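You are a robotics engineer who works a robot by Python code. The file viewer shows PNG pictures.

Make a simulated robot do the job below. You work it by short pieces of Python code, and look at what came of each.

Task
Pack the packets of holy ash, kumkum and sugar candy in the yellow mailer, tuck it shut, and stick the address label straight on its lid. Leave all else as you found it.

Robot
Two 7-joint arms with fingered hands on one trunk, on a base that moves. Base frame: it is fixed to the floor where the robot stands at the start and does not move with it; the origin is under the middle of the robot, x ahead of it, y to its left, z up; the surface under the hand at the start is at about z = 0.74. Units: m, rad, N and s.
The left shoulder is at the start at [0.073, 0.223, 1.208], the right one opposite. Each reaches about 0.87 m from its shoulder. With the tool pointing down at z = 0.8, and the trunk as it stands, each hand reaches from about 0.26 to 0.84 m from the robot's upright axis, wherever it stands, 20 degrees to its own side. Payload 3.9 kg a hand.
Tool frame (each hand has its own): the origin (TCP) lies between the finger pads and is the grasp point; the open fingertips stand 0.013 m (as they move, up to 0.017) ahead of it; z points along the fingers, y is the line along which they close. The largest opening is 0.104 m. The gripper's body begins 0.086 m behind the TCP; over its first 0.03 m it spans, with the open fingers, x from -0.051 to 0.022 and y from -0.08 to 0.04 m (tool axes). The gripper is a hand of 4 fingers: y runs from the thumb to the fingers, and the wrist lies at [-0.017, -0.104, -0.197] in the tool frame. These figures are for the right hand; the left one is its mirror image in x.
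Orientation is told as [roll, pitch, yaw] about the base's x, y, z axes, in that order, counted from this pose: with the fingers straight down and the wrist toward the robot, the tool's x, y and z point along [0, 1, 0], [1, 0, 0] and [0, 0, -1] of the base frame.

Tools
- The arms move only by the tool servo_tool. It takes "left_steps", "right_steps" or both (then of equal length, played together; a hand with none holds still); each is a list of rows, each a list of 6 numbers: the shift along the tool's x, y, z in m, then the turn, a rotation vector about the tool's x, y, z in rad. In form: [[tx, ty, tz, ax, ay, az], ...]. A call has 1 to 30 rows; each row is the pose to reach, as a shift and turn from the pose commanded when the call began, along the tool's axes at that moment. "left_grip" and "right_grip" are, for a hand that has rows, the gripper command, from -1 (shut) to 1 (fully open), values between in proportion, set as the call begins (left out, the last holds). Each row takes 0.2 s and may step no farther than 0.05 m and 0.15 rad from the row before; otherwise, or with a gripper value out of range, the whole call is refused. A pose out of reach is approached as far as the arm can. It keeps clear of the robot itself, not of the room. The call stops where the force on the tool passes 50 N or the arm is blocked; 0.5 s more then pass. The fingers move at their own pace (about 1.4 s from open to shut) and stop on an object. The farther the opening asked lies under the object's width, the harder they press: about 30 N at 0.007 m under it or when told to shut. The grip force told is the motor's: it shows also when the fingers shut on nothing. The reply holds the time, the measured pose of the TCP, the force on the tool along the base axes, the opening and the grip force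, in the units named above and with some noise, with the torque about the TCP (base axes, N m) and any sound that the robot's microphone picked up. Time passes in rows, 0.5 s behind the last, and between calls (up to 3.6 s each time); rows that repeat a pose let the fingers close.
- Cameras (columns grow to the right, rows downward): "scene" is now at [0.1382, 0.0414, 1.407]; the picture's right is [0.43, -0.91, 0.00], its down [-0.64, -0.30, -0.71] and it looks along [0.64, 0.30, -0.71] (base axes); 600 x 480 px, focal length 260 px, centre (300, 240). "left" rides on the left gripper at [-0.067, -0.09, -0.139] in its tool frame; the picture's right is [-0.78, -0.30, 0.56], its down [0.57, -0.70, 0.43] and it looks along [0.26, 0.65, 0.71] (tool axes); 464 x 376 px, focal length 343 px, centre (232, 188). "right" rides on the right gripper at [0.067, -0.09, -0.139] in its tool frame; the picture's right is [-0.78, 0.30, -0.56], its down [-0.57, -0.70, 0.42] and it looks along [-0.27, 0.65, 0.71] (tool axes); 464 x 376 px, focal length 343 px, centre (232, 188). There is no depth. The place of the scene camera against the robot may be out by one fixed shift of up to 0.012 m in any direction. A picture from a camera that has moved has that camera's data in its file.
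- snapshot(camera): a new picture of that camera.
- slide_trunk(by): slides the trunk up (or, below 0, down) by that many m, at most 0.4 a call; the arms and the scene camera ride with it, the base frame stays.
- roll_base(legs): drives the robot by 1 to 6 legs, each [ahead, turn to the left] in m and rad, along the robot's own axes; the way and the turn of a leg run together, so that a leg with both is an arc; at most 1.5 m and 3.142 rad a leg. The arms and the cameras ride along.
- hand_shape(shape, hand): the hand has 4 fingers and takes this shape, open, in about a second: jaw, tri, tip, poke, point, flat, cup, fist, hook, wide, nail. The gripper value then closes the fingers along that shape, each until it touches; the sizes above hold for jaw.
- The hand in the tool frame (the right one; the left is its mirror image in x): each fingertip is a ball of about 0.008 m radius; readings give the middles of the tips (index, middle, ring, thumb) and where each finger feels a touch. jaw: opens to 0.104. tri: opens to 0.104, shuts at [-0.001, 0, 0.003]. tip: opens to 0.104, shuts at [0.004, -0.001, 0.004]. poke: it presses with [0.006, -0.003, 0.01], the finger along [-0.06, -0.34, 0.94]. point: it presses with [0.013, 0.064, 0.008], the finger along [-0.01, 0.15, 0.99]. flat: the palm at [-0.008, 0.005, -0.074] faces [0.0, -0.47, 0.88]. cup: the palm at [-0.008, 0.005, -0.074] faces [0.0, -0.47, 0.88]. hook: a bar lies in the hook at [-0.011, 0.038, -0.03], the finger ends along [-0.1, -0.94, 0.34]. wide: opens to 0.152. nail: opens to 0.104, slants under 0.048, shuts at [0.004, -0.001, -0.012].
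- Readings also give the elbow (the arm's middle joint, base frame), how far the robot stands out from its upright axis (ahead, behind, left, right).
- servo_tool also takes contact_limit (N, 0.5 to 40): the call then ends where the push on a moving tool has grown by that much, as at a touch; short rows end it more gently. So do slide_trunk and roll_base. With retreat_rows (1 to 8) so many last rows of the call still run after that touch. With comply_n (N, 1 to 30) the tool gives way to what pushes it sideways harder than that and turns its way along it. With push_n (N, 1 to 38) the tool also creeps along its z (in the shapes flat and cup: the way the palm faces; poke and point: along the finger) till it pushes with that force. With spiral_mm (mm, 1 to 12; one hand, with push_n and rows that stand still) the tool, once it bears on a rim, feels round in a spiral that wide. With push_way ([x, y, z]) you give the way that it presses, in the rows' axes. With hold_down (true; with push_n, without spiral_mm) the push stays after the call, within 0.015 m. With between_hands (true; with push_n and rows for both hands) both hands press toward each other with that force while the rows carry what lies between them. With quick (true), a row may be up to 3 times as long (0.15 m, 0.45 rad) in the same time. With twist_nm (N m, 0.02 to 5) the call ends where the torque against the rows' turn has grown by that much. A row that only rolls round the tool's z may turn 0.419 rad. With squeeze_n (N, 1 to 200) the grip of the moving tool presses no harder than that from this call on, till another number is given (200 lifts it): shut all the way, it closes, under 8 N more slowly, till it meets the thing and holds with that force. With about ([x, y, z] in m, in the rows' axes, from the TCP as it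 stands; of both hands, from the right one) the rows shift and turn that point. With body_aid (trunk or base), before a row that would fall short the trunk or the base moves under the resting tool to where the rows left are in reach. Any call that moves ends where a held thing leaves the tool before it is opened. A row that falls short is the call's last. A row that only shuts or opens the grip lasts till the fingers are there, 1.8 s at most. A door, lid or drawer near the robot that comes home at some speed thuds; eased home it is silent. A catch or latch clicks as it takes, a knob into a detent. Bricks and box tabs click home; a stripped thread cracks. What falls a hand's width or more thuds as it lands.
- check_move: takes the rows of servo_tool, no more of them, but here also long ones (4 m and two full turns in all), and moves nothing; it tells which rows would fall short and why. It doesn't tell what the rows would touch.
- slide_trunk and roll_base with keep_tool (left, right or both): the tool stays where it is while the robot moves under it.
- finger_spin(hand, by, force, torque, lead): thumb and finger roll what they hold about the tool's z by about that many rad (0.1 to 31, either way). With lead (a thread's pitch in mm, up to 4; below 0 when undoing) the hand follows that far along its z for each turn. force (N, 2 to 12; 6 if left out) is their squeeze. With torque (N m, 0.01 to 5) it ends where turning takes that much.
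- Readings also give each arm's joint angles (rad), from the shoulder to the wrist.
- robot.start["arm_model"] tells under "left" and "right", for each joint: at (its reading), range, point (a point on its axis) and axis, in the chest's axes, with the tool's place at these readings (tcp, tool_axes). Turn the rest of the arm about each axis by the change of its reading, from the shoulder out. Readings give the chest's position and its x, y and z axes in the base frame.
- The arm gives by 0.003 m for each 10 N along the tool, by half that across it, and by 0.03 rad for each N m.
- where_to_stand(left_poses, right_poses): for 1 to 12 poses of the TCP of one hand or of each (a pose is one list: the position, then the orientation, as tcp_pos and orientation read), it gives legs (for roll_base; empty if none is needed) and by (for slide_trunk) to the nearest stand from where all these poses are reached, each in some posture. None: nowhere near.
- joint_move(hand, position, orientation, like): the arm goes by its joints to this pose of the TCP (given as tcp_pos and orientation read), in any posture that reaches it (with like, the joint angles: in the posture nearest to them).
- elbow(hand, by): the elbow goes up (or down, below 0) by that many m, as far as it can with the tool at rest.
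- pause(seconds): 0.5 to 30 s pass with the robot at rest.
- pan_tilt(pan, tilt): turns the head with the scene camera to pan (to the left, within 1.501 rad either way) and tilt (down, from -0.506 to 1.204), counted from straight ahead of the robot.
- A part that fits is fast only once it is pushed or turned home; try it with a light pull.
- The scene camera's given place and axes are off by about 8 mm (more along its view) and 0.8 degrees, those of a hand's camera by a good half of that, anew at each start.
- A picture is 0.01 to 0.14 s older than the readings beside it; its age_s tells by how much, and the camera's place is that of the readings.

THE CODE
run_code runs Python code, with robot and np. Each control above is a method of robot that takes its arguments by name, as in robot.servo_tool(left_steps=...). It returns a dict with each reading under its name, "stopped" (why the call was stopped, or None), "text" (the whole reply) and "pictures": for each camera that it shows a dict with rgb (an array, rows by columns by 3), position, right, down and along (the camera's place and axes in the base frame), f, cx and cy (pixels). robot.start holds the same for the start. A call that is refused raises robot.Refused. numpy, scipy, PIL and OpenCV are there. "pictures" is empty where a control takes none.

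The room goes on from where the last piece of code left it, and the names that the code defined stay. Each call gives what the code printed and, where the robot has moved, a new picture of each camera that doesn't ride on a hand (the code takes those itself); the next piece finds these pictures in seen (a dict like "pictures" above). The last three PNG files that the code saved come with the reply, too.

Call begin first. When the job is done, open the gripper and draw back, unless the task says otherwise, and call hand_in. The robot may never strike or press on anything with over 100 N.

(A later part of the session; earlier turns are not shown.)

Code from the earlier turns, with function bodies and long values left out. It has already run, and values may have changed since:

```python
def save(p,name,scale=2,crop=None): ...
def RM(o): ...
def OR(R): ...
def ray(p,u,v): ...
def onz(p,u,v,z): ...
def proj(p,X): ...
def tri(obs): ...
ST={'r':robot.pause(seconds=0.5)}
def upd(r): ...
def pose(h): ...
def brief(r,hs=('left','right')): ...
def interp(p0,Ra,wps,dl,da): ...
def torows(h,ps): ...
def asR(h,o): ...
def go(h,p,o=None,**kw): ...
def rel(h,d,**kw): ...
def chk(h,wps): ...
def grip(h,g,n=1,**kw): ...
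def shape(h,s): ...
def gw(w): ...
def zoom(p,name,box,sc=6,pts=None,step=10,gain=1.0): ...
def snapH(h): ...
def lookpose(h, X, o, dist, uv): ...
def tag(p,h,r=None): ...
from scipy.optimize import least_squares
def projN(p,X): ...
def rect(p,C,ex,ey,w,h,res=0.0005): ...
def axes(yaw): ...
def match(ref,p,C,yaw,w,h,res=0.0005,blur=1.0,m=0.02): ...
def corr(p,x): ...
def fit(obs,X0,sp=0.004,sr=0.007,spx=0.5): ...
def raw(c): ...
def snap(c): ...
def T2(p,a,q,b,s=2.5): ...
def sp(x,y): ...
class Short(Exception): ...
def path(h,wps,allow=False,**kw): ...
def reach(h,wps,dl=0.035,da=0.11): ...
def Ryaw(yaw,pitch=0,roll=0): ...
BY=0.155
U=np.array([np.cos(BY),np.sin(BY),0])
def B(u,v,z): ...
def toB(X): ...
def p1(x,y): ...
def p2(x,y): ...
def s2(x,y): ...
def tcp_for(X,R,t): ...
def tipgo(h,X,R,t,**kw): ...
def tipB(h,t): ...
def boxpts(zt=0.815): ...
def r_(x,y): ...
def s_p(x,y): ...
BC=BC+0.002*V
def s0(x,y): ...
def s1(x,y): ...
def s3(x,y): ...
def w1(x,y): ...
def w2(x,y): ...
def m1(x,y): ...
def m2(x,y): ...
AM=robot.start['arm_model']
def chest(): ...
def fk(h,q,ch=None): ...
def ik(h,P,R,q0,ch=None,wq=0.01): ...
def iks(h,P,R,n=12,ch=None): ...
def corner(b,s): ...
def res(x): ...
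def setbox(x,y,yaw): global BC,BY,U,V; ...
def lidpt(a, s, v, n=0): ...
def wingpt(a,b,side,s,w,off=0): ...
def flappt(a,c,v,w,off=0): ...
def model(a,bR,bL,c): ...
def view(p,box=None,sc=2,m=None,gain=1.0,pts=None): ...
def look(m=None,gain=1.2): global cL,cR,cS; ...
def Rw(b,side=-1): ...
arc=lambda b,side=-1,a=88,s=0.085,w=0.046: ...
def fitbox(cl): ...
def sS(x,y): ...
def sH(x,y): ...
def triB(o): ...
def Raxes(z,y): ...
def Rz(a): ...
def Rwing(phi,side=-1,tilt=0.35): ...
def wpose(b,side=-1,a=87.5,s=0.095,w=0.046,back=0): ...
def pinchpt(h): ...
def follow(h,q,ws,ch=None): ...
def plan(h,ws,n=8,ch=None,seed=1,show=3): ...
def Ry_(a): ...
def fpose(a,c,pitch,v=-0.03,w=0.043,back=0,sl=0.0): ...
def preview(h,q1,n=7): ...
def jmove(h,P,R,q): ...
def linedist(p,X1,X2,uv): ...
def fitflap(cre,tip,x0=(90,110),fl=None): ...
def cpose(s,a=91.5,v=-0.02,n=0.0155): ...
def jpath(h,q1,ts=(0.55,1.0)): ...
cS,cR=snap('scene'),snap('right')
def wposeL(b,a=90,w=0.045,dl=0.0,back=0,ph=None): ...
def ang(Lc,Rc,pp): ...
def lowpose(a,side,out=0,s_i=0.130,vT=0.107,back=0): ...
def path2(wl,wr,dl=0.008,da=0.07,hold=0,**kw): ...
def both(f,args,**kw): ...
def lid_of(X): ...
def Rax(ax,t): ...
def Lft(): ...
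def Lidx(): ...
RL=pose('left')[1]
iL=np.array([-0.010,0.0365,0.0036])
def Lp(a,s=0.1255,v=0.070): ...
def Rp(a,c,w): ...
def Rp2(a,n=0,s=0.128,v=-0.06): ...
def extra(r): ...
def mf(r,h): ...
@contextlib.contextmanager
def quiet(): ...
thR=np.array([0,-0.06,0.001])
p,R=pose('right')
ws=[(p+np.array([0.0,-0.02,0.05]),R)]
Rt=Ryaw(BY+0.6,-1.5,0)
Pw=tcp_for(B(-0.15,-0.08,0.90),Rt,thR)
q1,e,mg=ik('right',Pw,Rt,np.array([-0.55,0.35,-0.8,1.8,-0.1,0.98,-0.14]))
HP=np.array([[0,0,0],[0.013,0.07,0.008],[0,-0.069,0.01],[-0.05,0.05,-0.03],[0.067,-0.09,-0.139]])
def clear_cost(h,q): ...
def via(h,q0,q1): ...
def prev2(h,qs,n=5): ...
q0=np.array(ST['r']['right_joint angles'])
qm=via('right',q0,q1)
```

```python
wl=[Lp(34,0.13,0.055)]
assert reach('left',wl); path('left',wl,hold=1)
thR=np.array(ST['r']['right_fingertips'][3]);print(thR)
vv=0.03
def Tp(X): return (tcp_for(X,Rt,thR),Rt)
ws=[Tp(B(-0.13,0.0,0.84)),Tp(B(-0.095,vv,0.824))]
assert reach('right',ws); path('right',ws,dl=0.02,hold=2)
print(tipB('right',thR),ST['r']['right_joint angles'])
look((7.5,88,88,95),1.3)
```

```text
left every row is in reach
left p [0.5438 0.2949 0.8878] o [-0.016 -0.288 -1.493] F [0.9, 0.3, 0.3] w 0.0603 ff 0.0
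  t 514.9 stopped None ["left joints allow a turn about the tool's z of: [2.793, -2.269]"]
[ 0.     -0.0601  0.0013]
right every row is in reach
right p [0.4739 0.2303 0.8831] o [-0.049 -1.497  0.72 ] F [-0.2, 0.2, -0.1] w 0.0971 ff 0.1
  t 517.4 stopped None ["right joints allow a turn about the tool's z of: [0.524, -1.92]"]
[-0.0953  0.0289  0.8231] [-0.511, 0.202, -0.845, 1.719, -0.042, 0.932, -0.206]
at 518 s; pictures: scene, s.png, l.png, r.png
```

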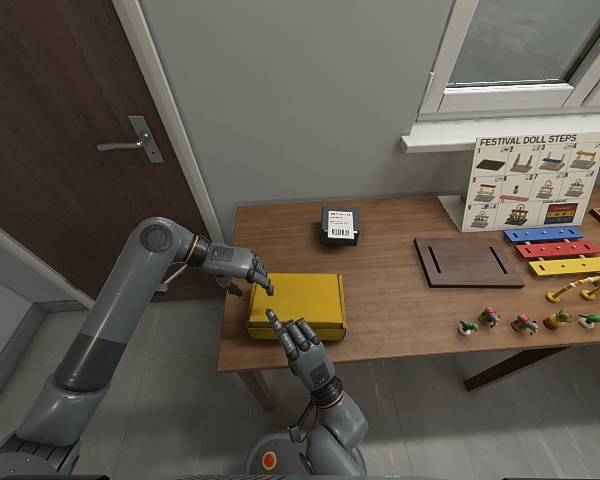

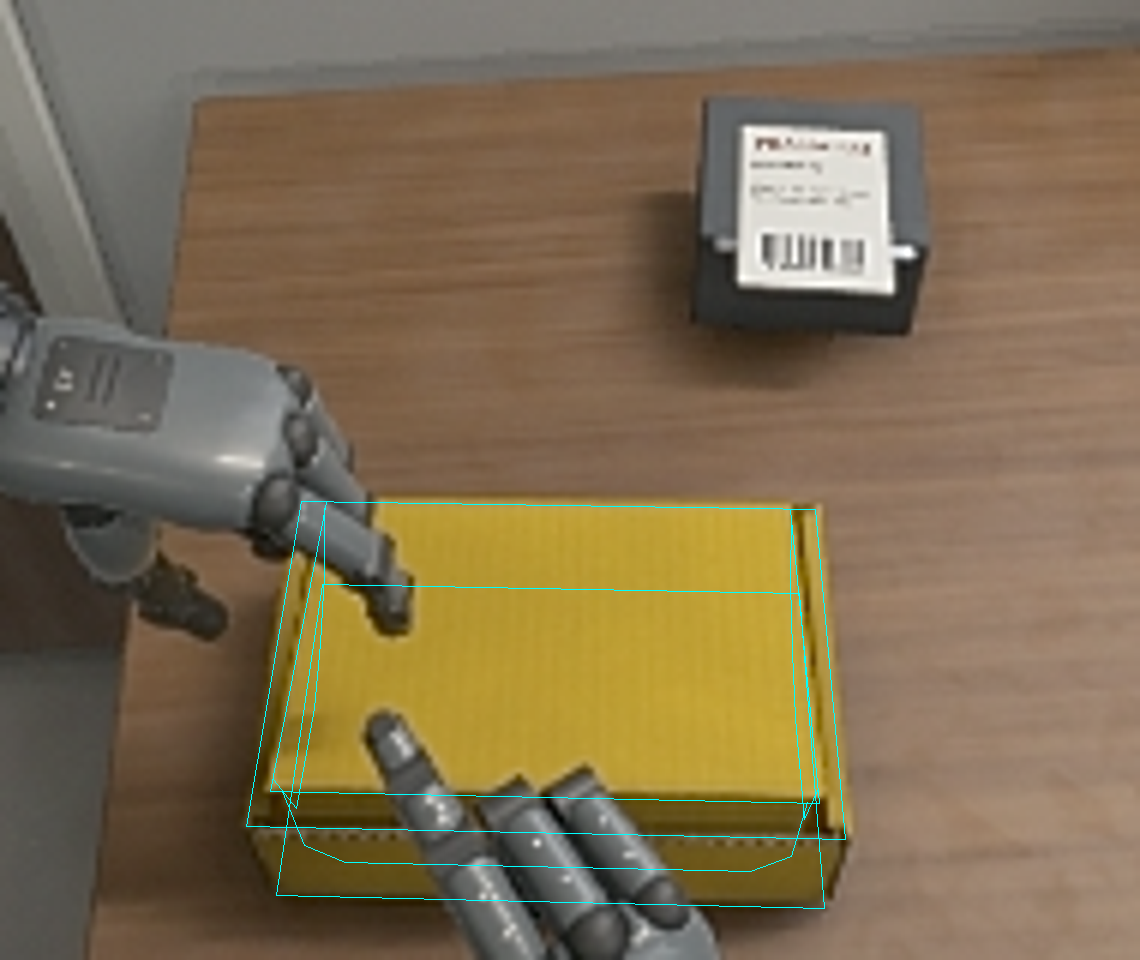

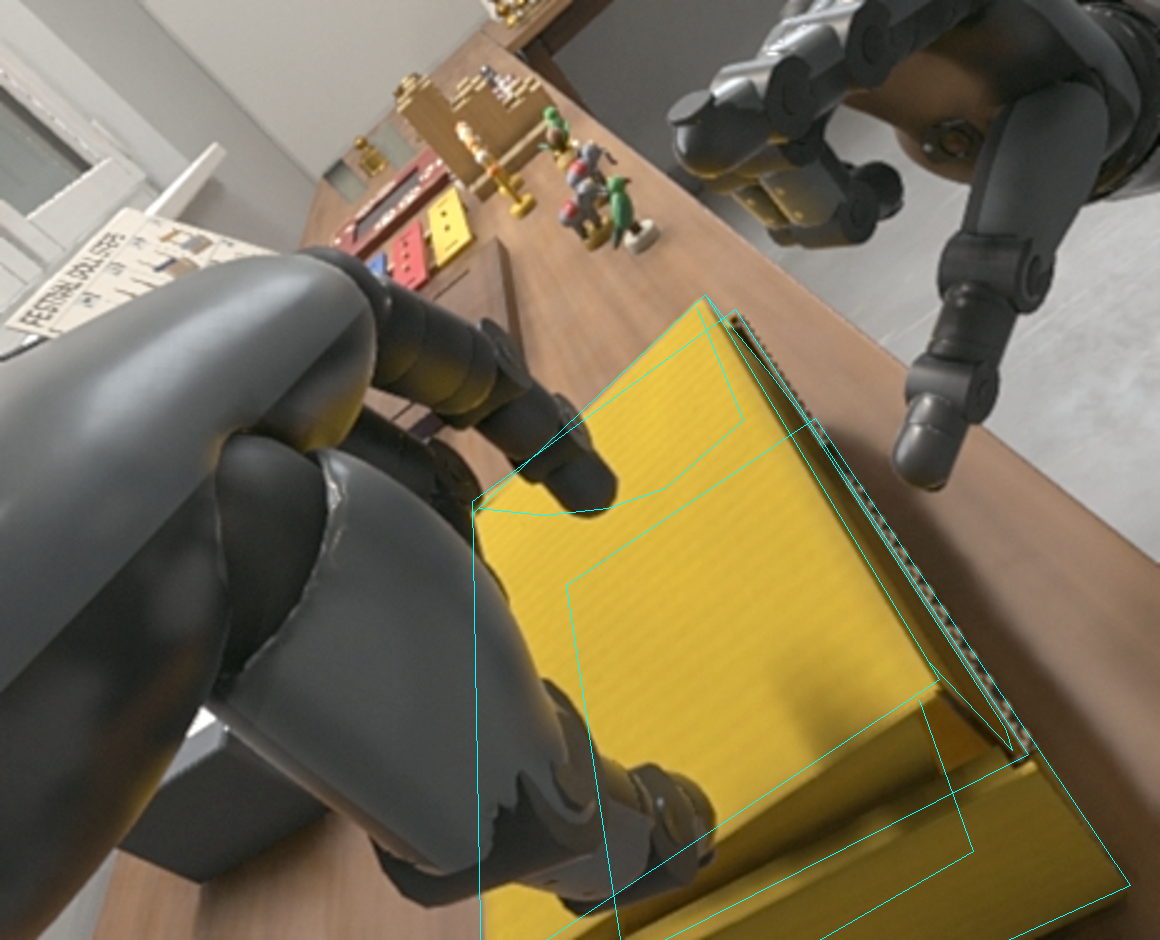

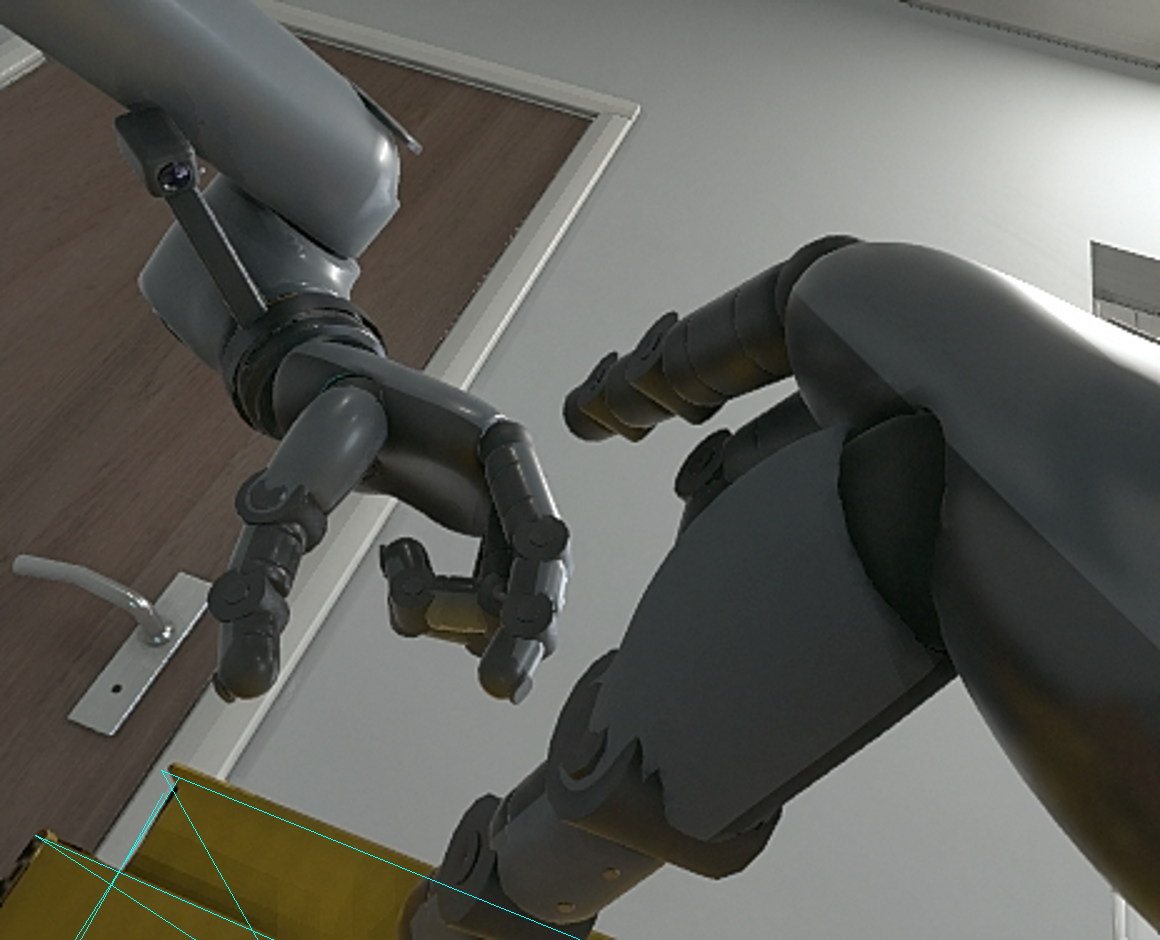

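```python
vv=0.015
print(toB(flappt(7.5,96,vv,0.0105,0.0095)))
with quiet(): path('right',[Tp(B(-0.086,vv,0.8228))],dl=0.005)
for u in np.arange(-0.083,-0.073,0.0015):
    with quiet(): r=path('right',[Tp(B(u,vv,0.8228))],dl=0.002,hold=2)
    print(round(u,4),tipB('right',thR),mf(r,'right'),r.get('right_touch'))
    if r.get('right_touch'): break
u0=u
ws=[Tp(B(u0+0.001,vv,0.8228))]
for a in (10,13,16,19,22):
    d=toB(flappt(a,90+a-2,vv,0.0105,0.0095))-toB(flappt(7.5,95.5,vv,0.0105,0.0095))
    ws.append(Tp(B(u0+0.001+d[0]+0.00015*(a-7.5),vv,0.8228+d[2])))
path('right',ws,dl=0.003,hold=2)
look((22,88,88,103),1.3)
```

```text
[-0.0795  0.015   0.8227]
-0.083 [-0.0825  0.0166  0.8234] [0.15, -0.06, 0.55] None
-0.0815 [-0.0802  0.015   0.8219] [0.18, 0.16, 0.03] None
-0.08 [-0.0804  0.014   0.8224] [0.21, 0.24, -0.18] None
-0.0785 [-0.0786  0.0157  0.8241] [0.22, -0.13, 0.16] None
-0.077 [-0.0768  0.0144  0.8235] [0.38, -0.11, -0.04] None
-0.0755 [-0.0768  0.0154  0.8216] [-1.38, 0.09, 0.53] [None, None, None, [-0.0062, -0.0641, 0.0066]]
right p [0.5082 0.2184 0.9188] o [-0.006 -1.495  0.678] F [-0.3, -0.2, 1.2] w 0.096 ff 0.0
  t 530.0 stopped None ["right joints allow a turn about the tool's z of: [0.524, -1.92]", 'right_touch: [-, -, -, [-0.0071, -0.0679, 0.0071]]']
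at 530 s; pictures: scene, s.png, l.png, r.png
```

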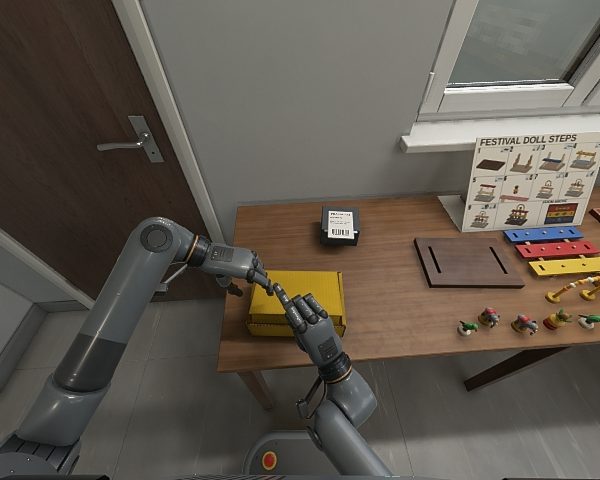

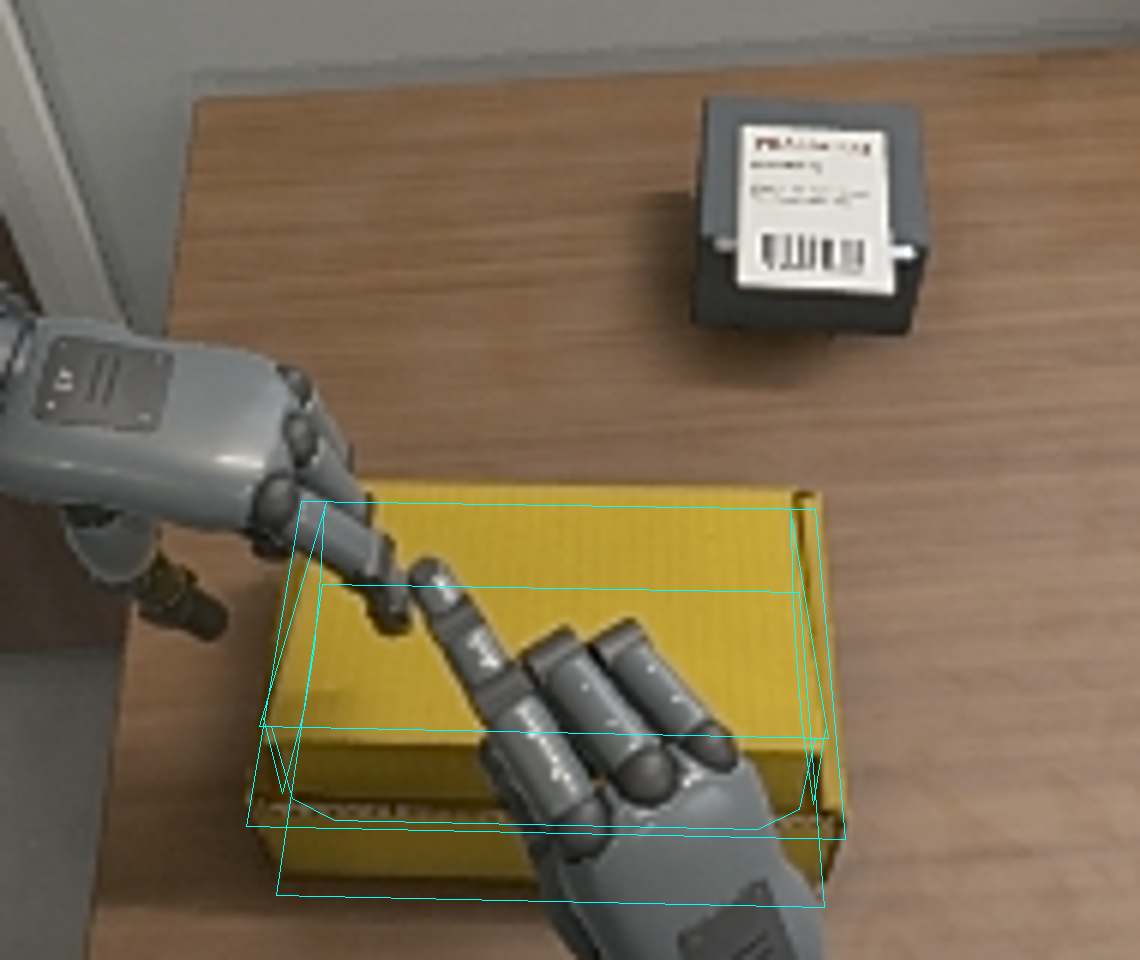

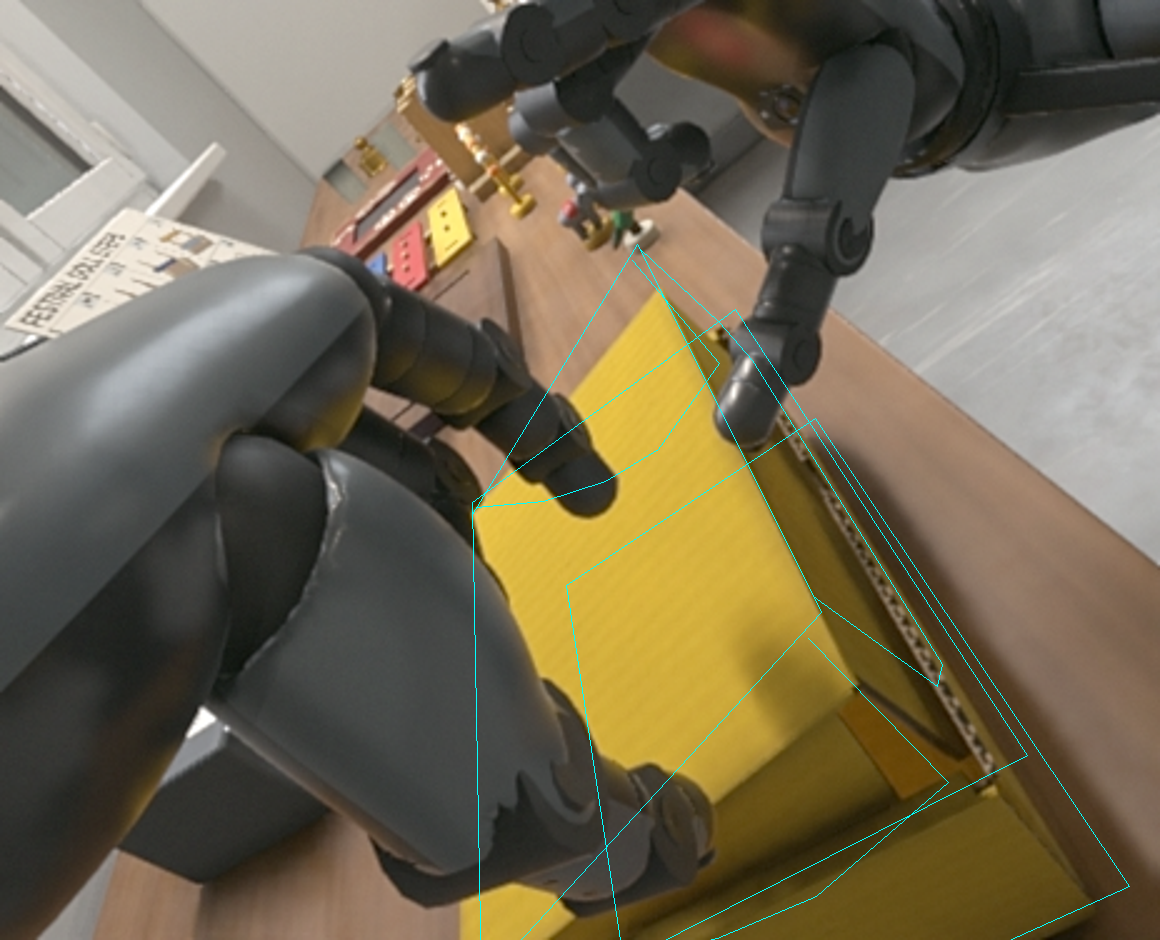

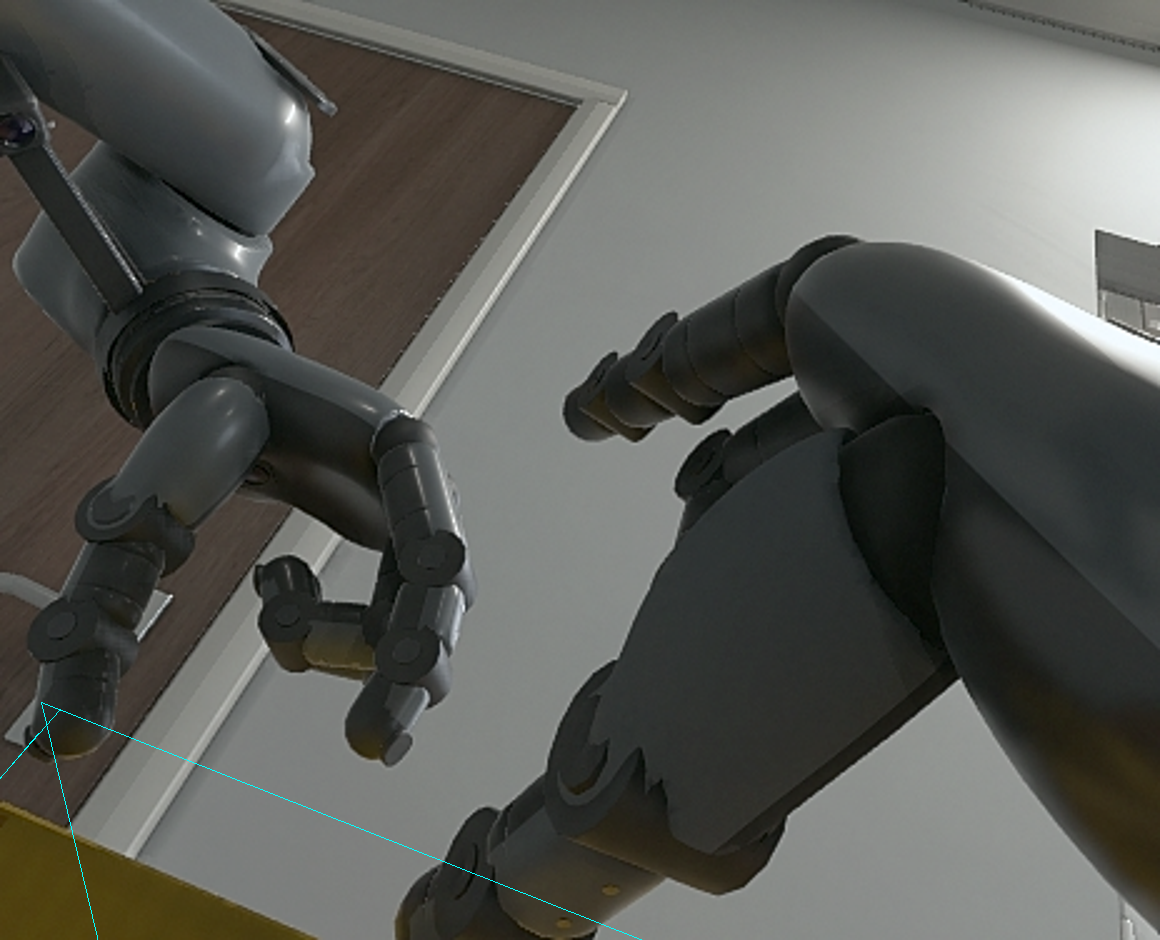

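```python
with quiet(): rel('right',-0.015*U)
x=fitbox([(cL,(-1,1,1),sH(998,793)),(cL,(-1,-1,1),sH(722,327)),(cS,(1,-1,1),sS(822,492)),(cS,(-1,-1,1),sS(845,820)),(cS,(-1,1,1),sS(250,803))])
setbox(*x)
look((14,88,88,101),1.3)
```

```text
[0.5769 0.2094 0.0584] [-0.8 -0.8  0.2 -0.9 -2.5  0.4 -2.1 -0.1 -1.4  0. ]
at 533 s; pictures: scene, s.png, l.png, r.png
```

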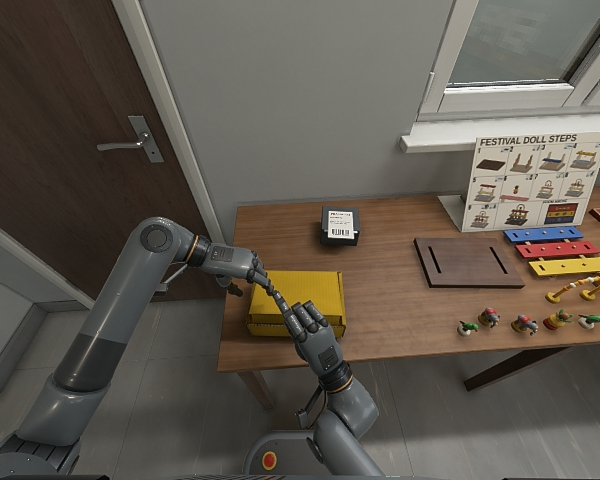

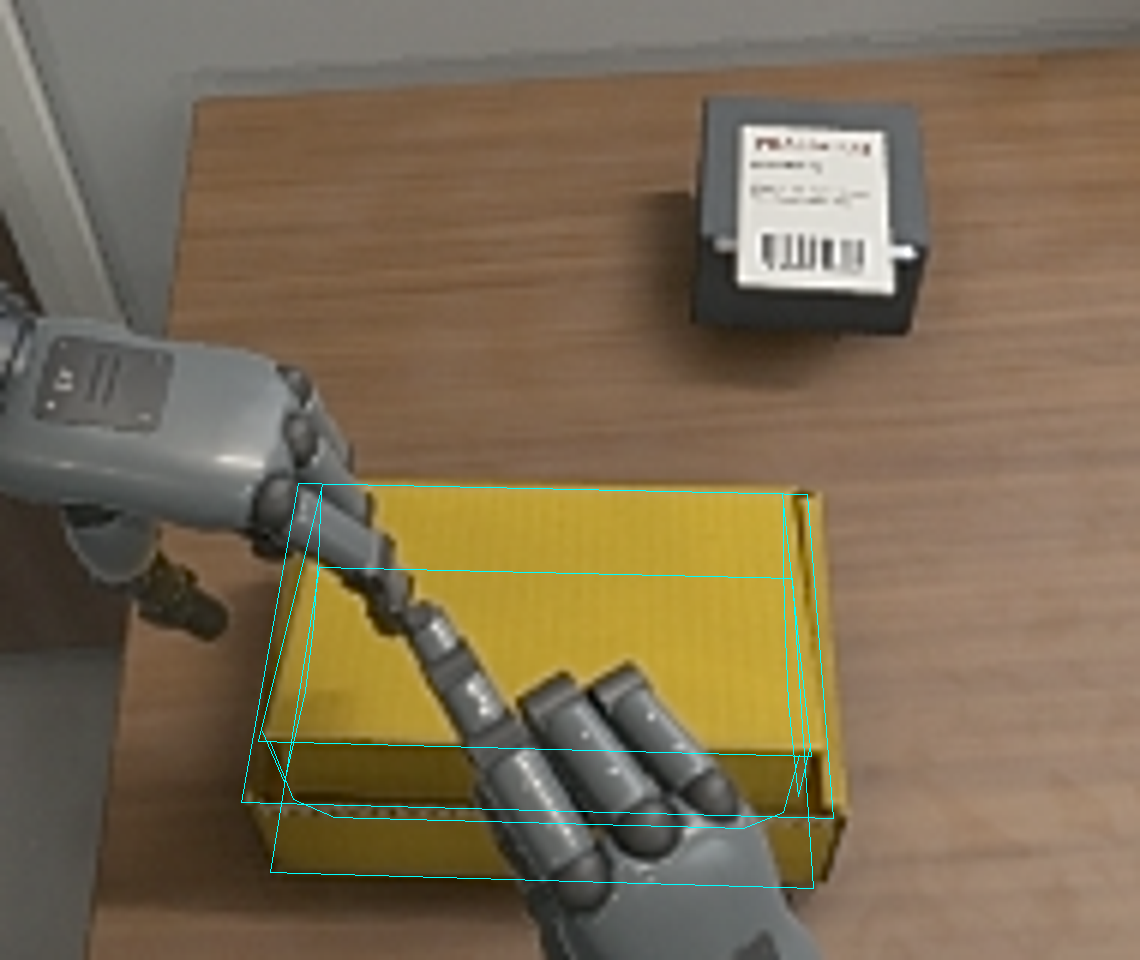

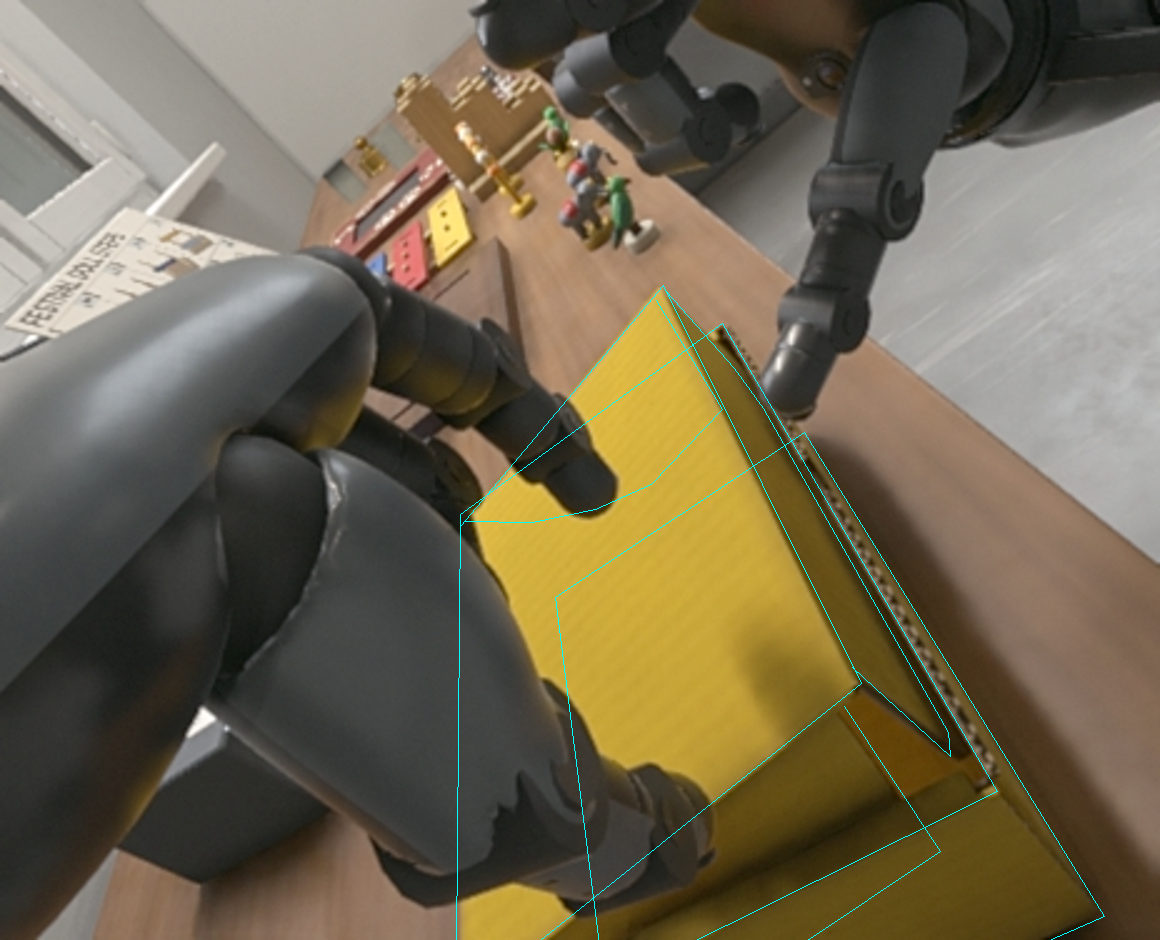

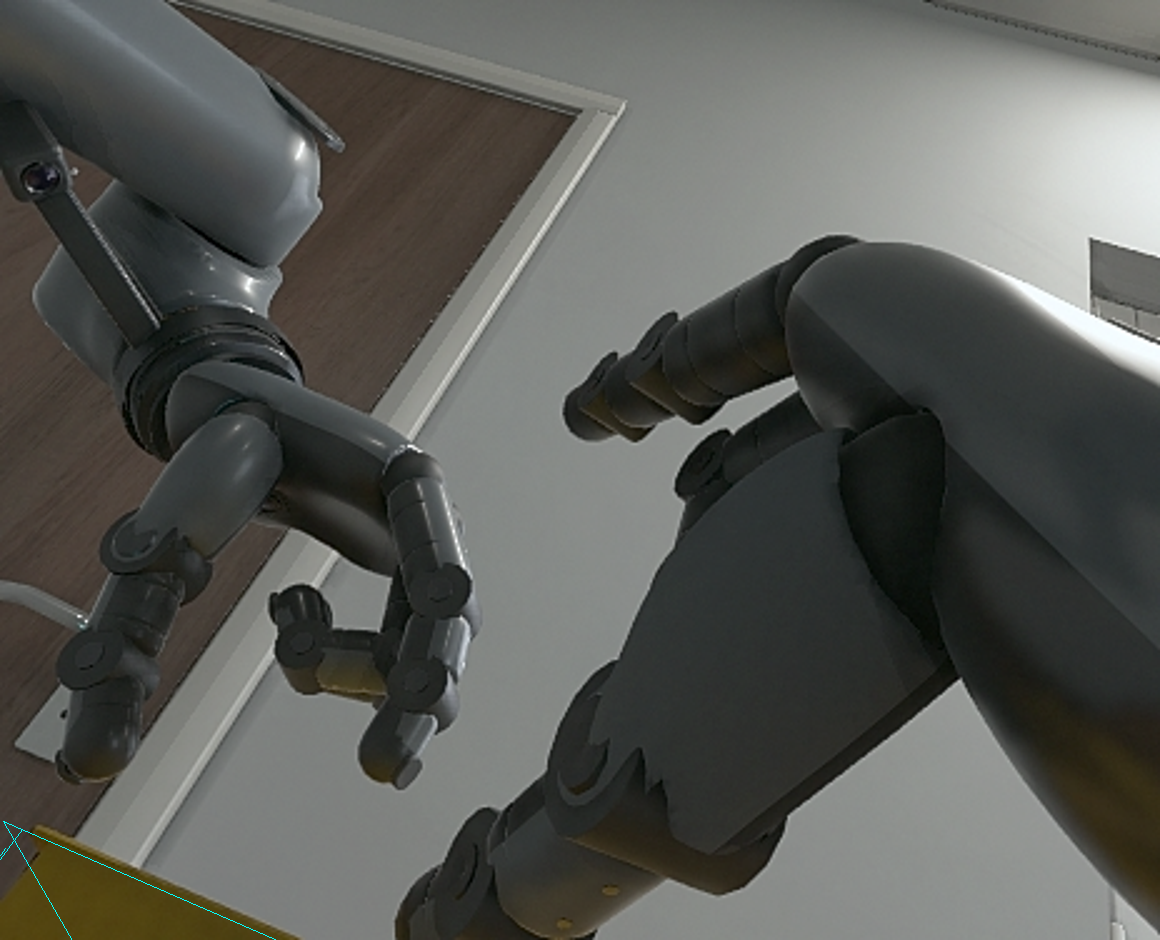

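```python
setbox(BC[0],BC[1]-0.003,BY)
def Li(X): return (tcp_for(X,RL,iL),RL)
wl=[Li(B(0.02,0.05,0.91)),Li(B(0.105,0.02,0.89)),Li(B(0.10,0.02,0.795))]
assert reach('left',wl); path('left',wl,dl=0.025)
for u in np.arange(0.092,0.080,-0.0015):
    with quiet(): r=path('left',[Li(B(u,0.02,0.795))],dl=0.003,hold=1)
    if r.get('left_touch'): break
print(u,toB(Lidx()),r.get('left_touch'),mf(r,'left'))
Rt2=Ryaw(BY+0.6,-1.2,0)
def Tq(X,R=None): R=Rt2 if R is None else R; return (tcp_for(X,R,thR),R)
ws=[Tq(B(-0.092,vv,0.826))]
assert reach('right',ws); path('right',ws,dl=0.01,hold=1)
look((14,88,88,101),1.3)
```

```text
left every row is in reach
left p [0.6819 0.2696 0.7874] o [-0.028 -0.291 -1.499] F [-0.5, 1.1, -0.4] w 0.0603 ff 0.0
  t 537.9 stopped None ["left joints allow a turn about the tool's z of: [1.222, -1.745]"]
0.086 [0.0849 0.0188 0.7946] [[-0.0188, 0.0418, -0.0121], None, None, None] [1.3, -0.5, -0.4]
right every row is in reach
right p [0.5008 0.2278 0.8819] o [-0.009 -1.202  0.659] F [-0.2, -0.6, 0.2] w 0.0952 ff 0.1
  t 544.0 stopped None ["right joints allow a turn about the tool's z of: [0.175, -3.491]", 'left_touch: [[-0.019, 0.0421, -0.0117], -, -, -]']
at 544 s; pictures: scene, s.png, l.png, r.png
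```

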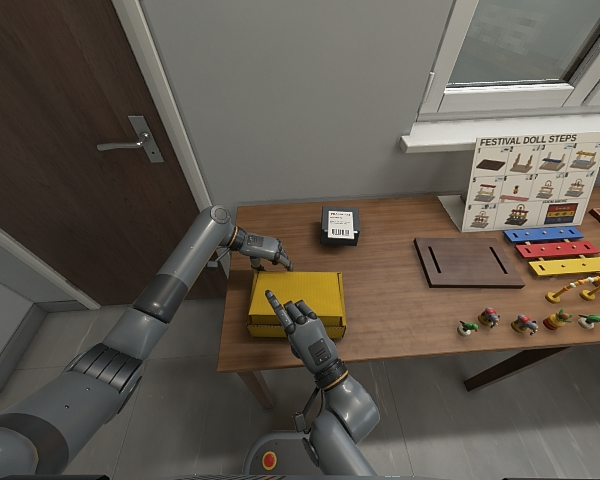

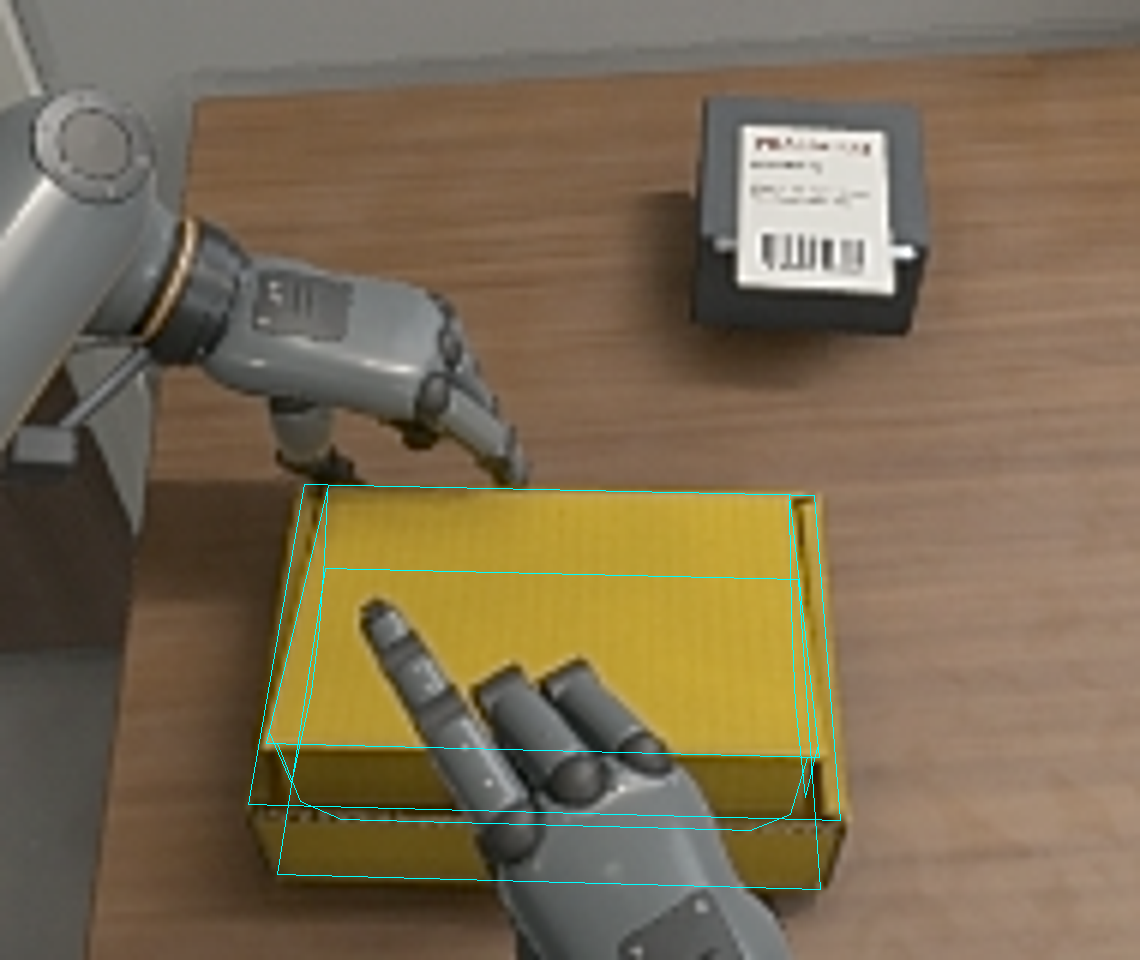

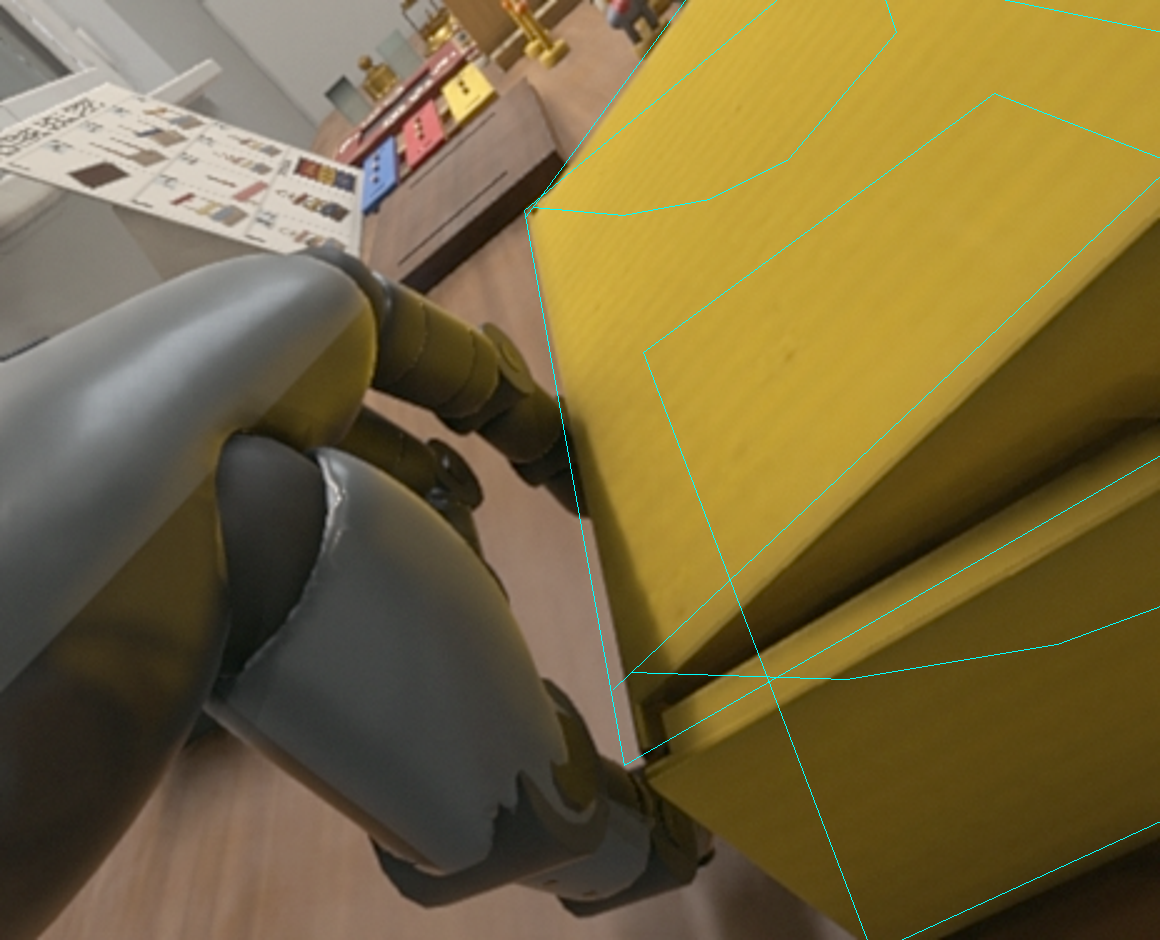

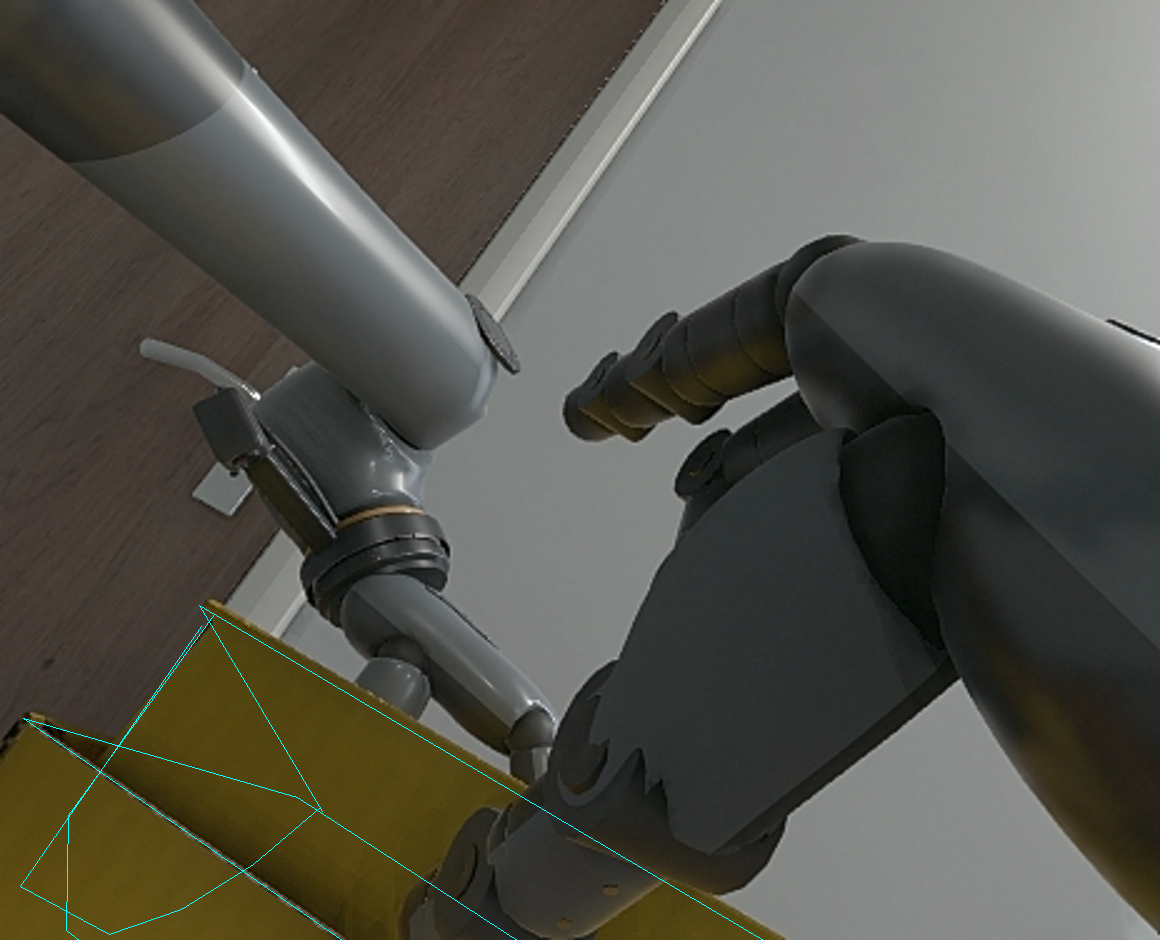

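```python
setbox(*(BC-0.0015*U)[:2],BY)
seq=[(14,96),(14,104),(17,106),(20,108),(23,109),(26,110),(29,110),(32,109)]
ws=[Tq(flappt(a,c,vv,0.0255,0.0095)) for a,c in seq]
for (a,c),w in zip(seq,ws): print(a,c,toB(w[0]+w[1]@thR))
assert reach('right',ws)
path('right',ws[:2],dl=0.002,hold=2,contact_limit=6)
path('right',ws[2:],dl=0.003,hold=2,contact_limit=6)
brief(ST['r'])
look((31,88,88,108),1.3)
```

```text
14 96 [-0.0796  0.015   0.8253]
14 104 [-0.0762  0.015   0.8237]
17 106 [-0.0746  0.015   0.8312]
20 108 [-0.0726  0.015   0.8386]
23 109 [-0.0707  0.015   0.8461]
26 110 [-0.0684  0.015   0.8534]
29 110 [-0.0661  0.015   0.8608]
32 109 [-0.0639  0.015   0.8684]
right every row is in reach
right p [0.5162 0.2308 0.8793] o [-0.007 -1.201  0.666] F [-2.0, -0.3, 0.0] w 0.0956 ff 0.1
  t 548.9 stopped None ["right joints allow a turn about the tool's z of: [0.349, -3.316]", 'left_touch: [[-0.0185, 0.0423, -0.0122], -, -, -]', 'right_touch: [-, -, -, [-0.0049, -0.0588, 0.0069]]']
right p [0.5263 0.229  0.9251] o [ 0.017 -1.203  0.642] F [0.0, 0.0, 0.4] w 0.0925 ff 0.1
  t 553.4 stopped None ["right joints allow a turn about the tool's z of: [0.175, -3.316]", 'left_touch: [[-0.0189, 0.0419, -0.0115], -, -, -]', 'right_touch: [-, -, -, [-0.0059, -0.0612, 0.0087]]']
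left p [0.6675 0.2683 0.7876] o [-0.017 -0.29  -1.492] F [2.0, -0.5, -0.5] w 0.0594 ff 0.0
right p [0.5263 0.229  0.9251] o [ 0.017 -1.203  0.642] F [0.0, 0.0, 0.4] w 0.0925 ff 0.1
  t 553.4 stopped None ["right joints allow a turn about the tool's z of: [0.175, -3.316]", 'left_touch: [[-0.0189, 0.0419, -0.0115], -, -, -]', 'right_touch: [-, -, -, [-0.0059, -0.0612, 0.0087]]']
at 554 s; pictures: scene, s.png, l.png, r.png
```

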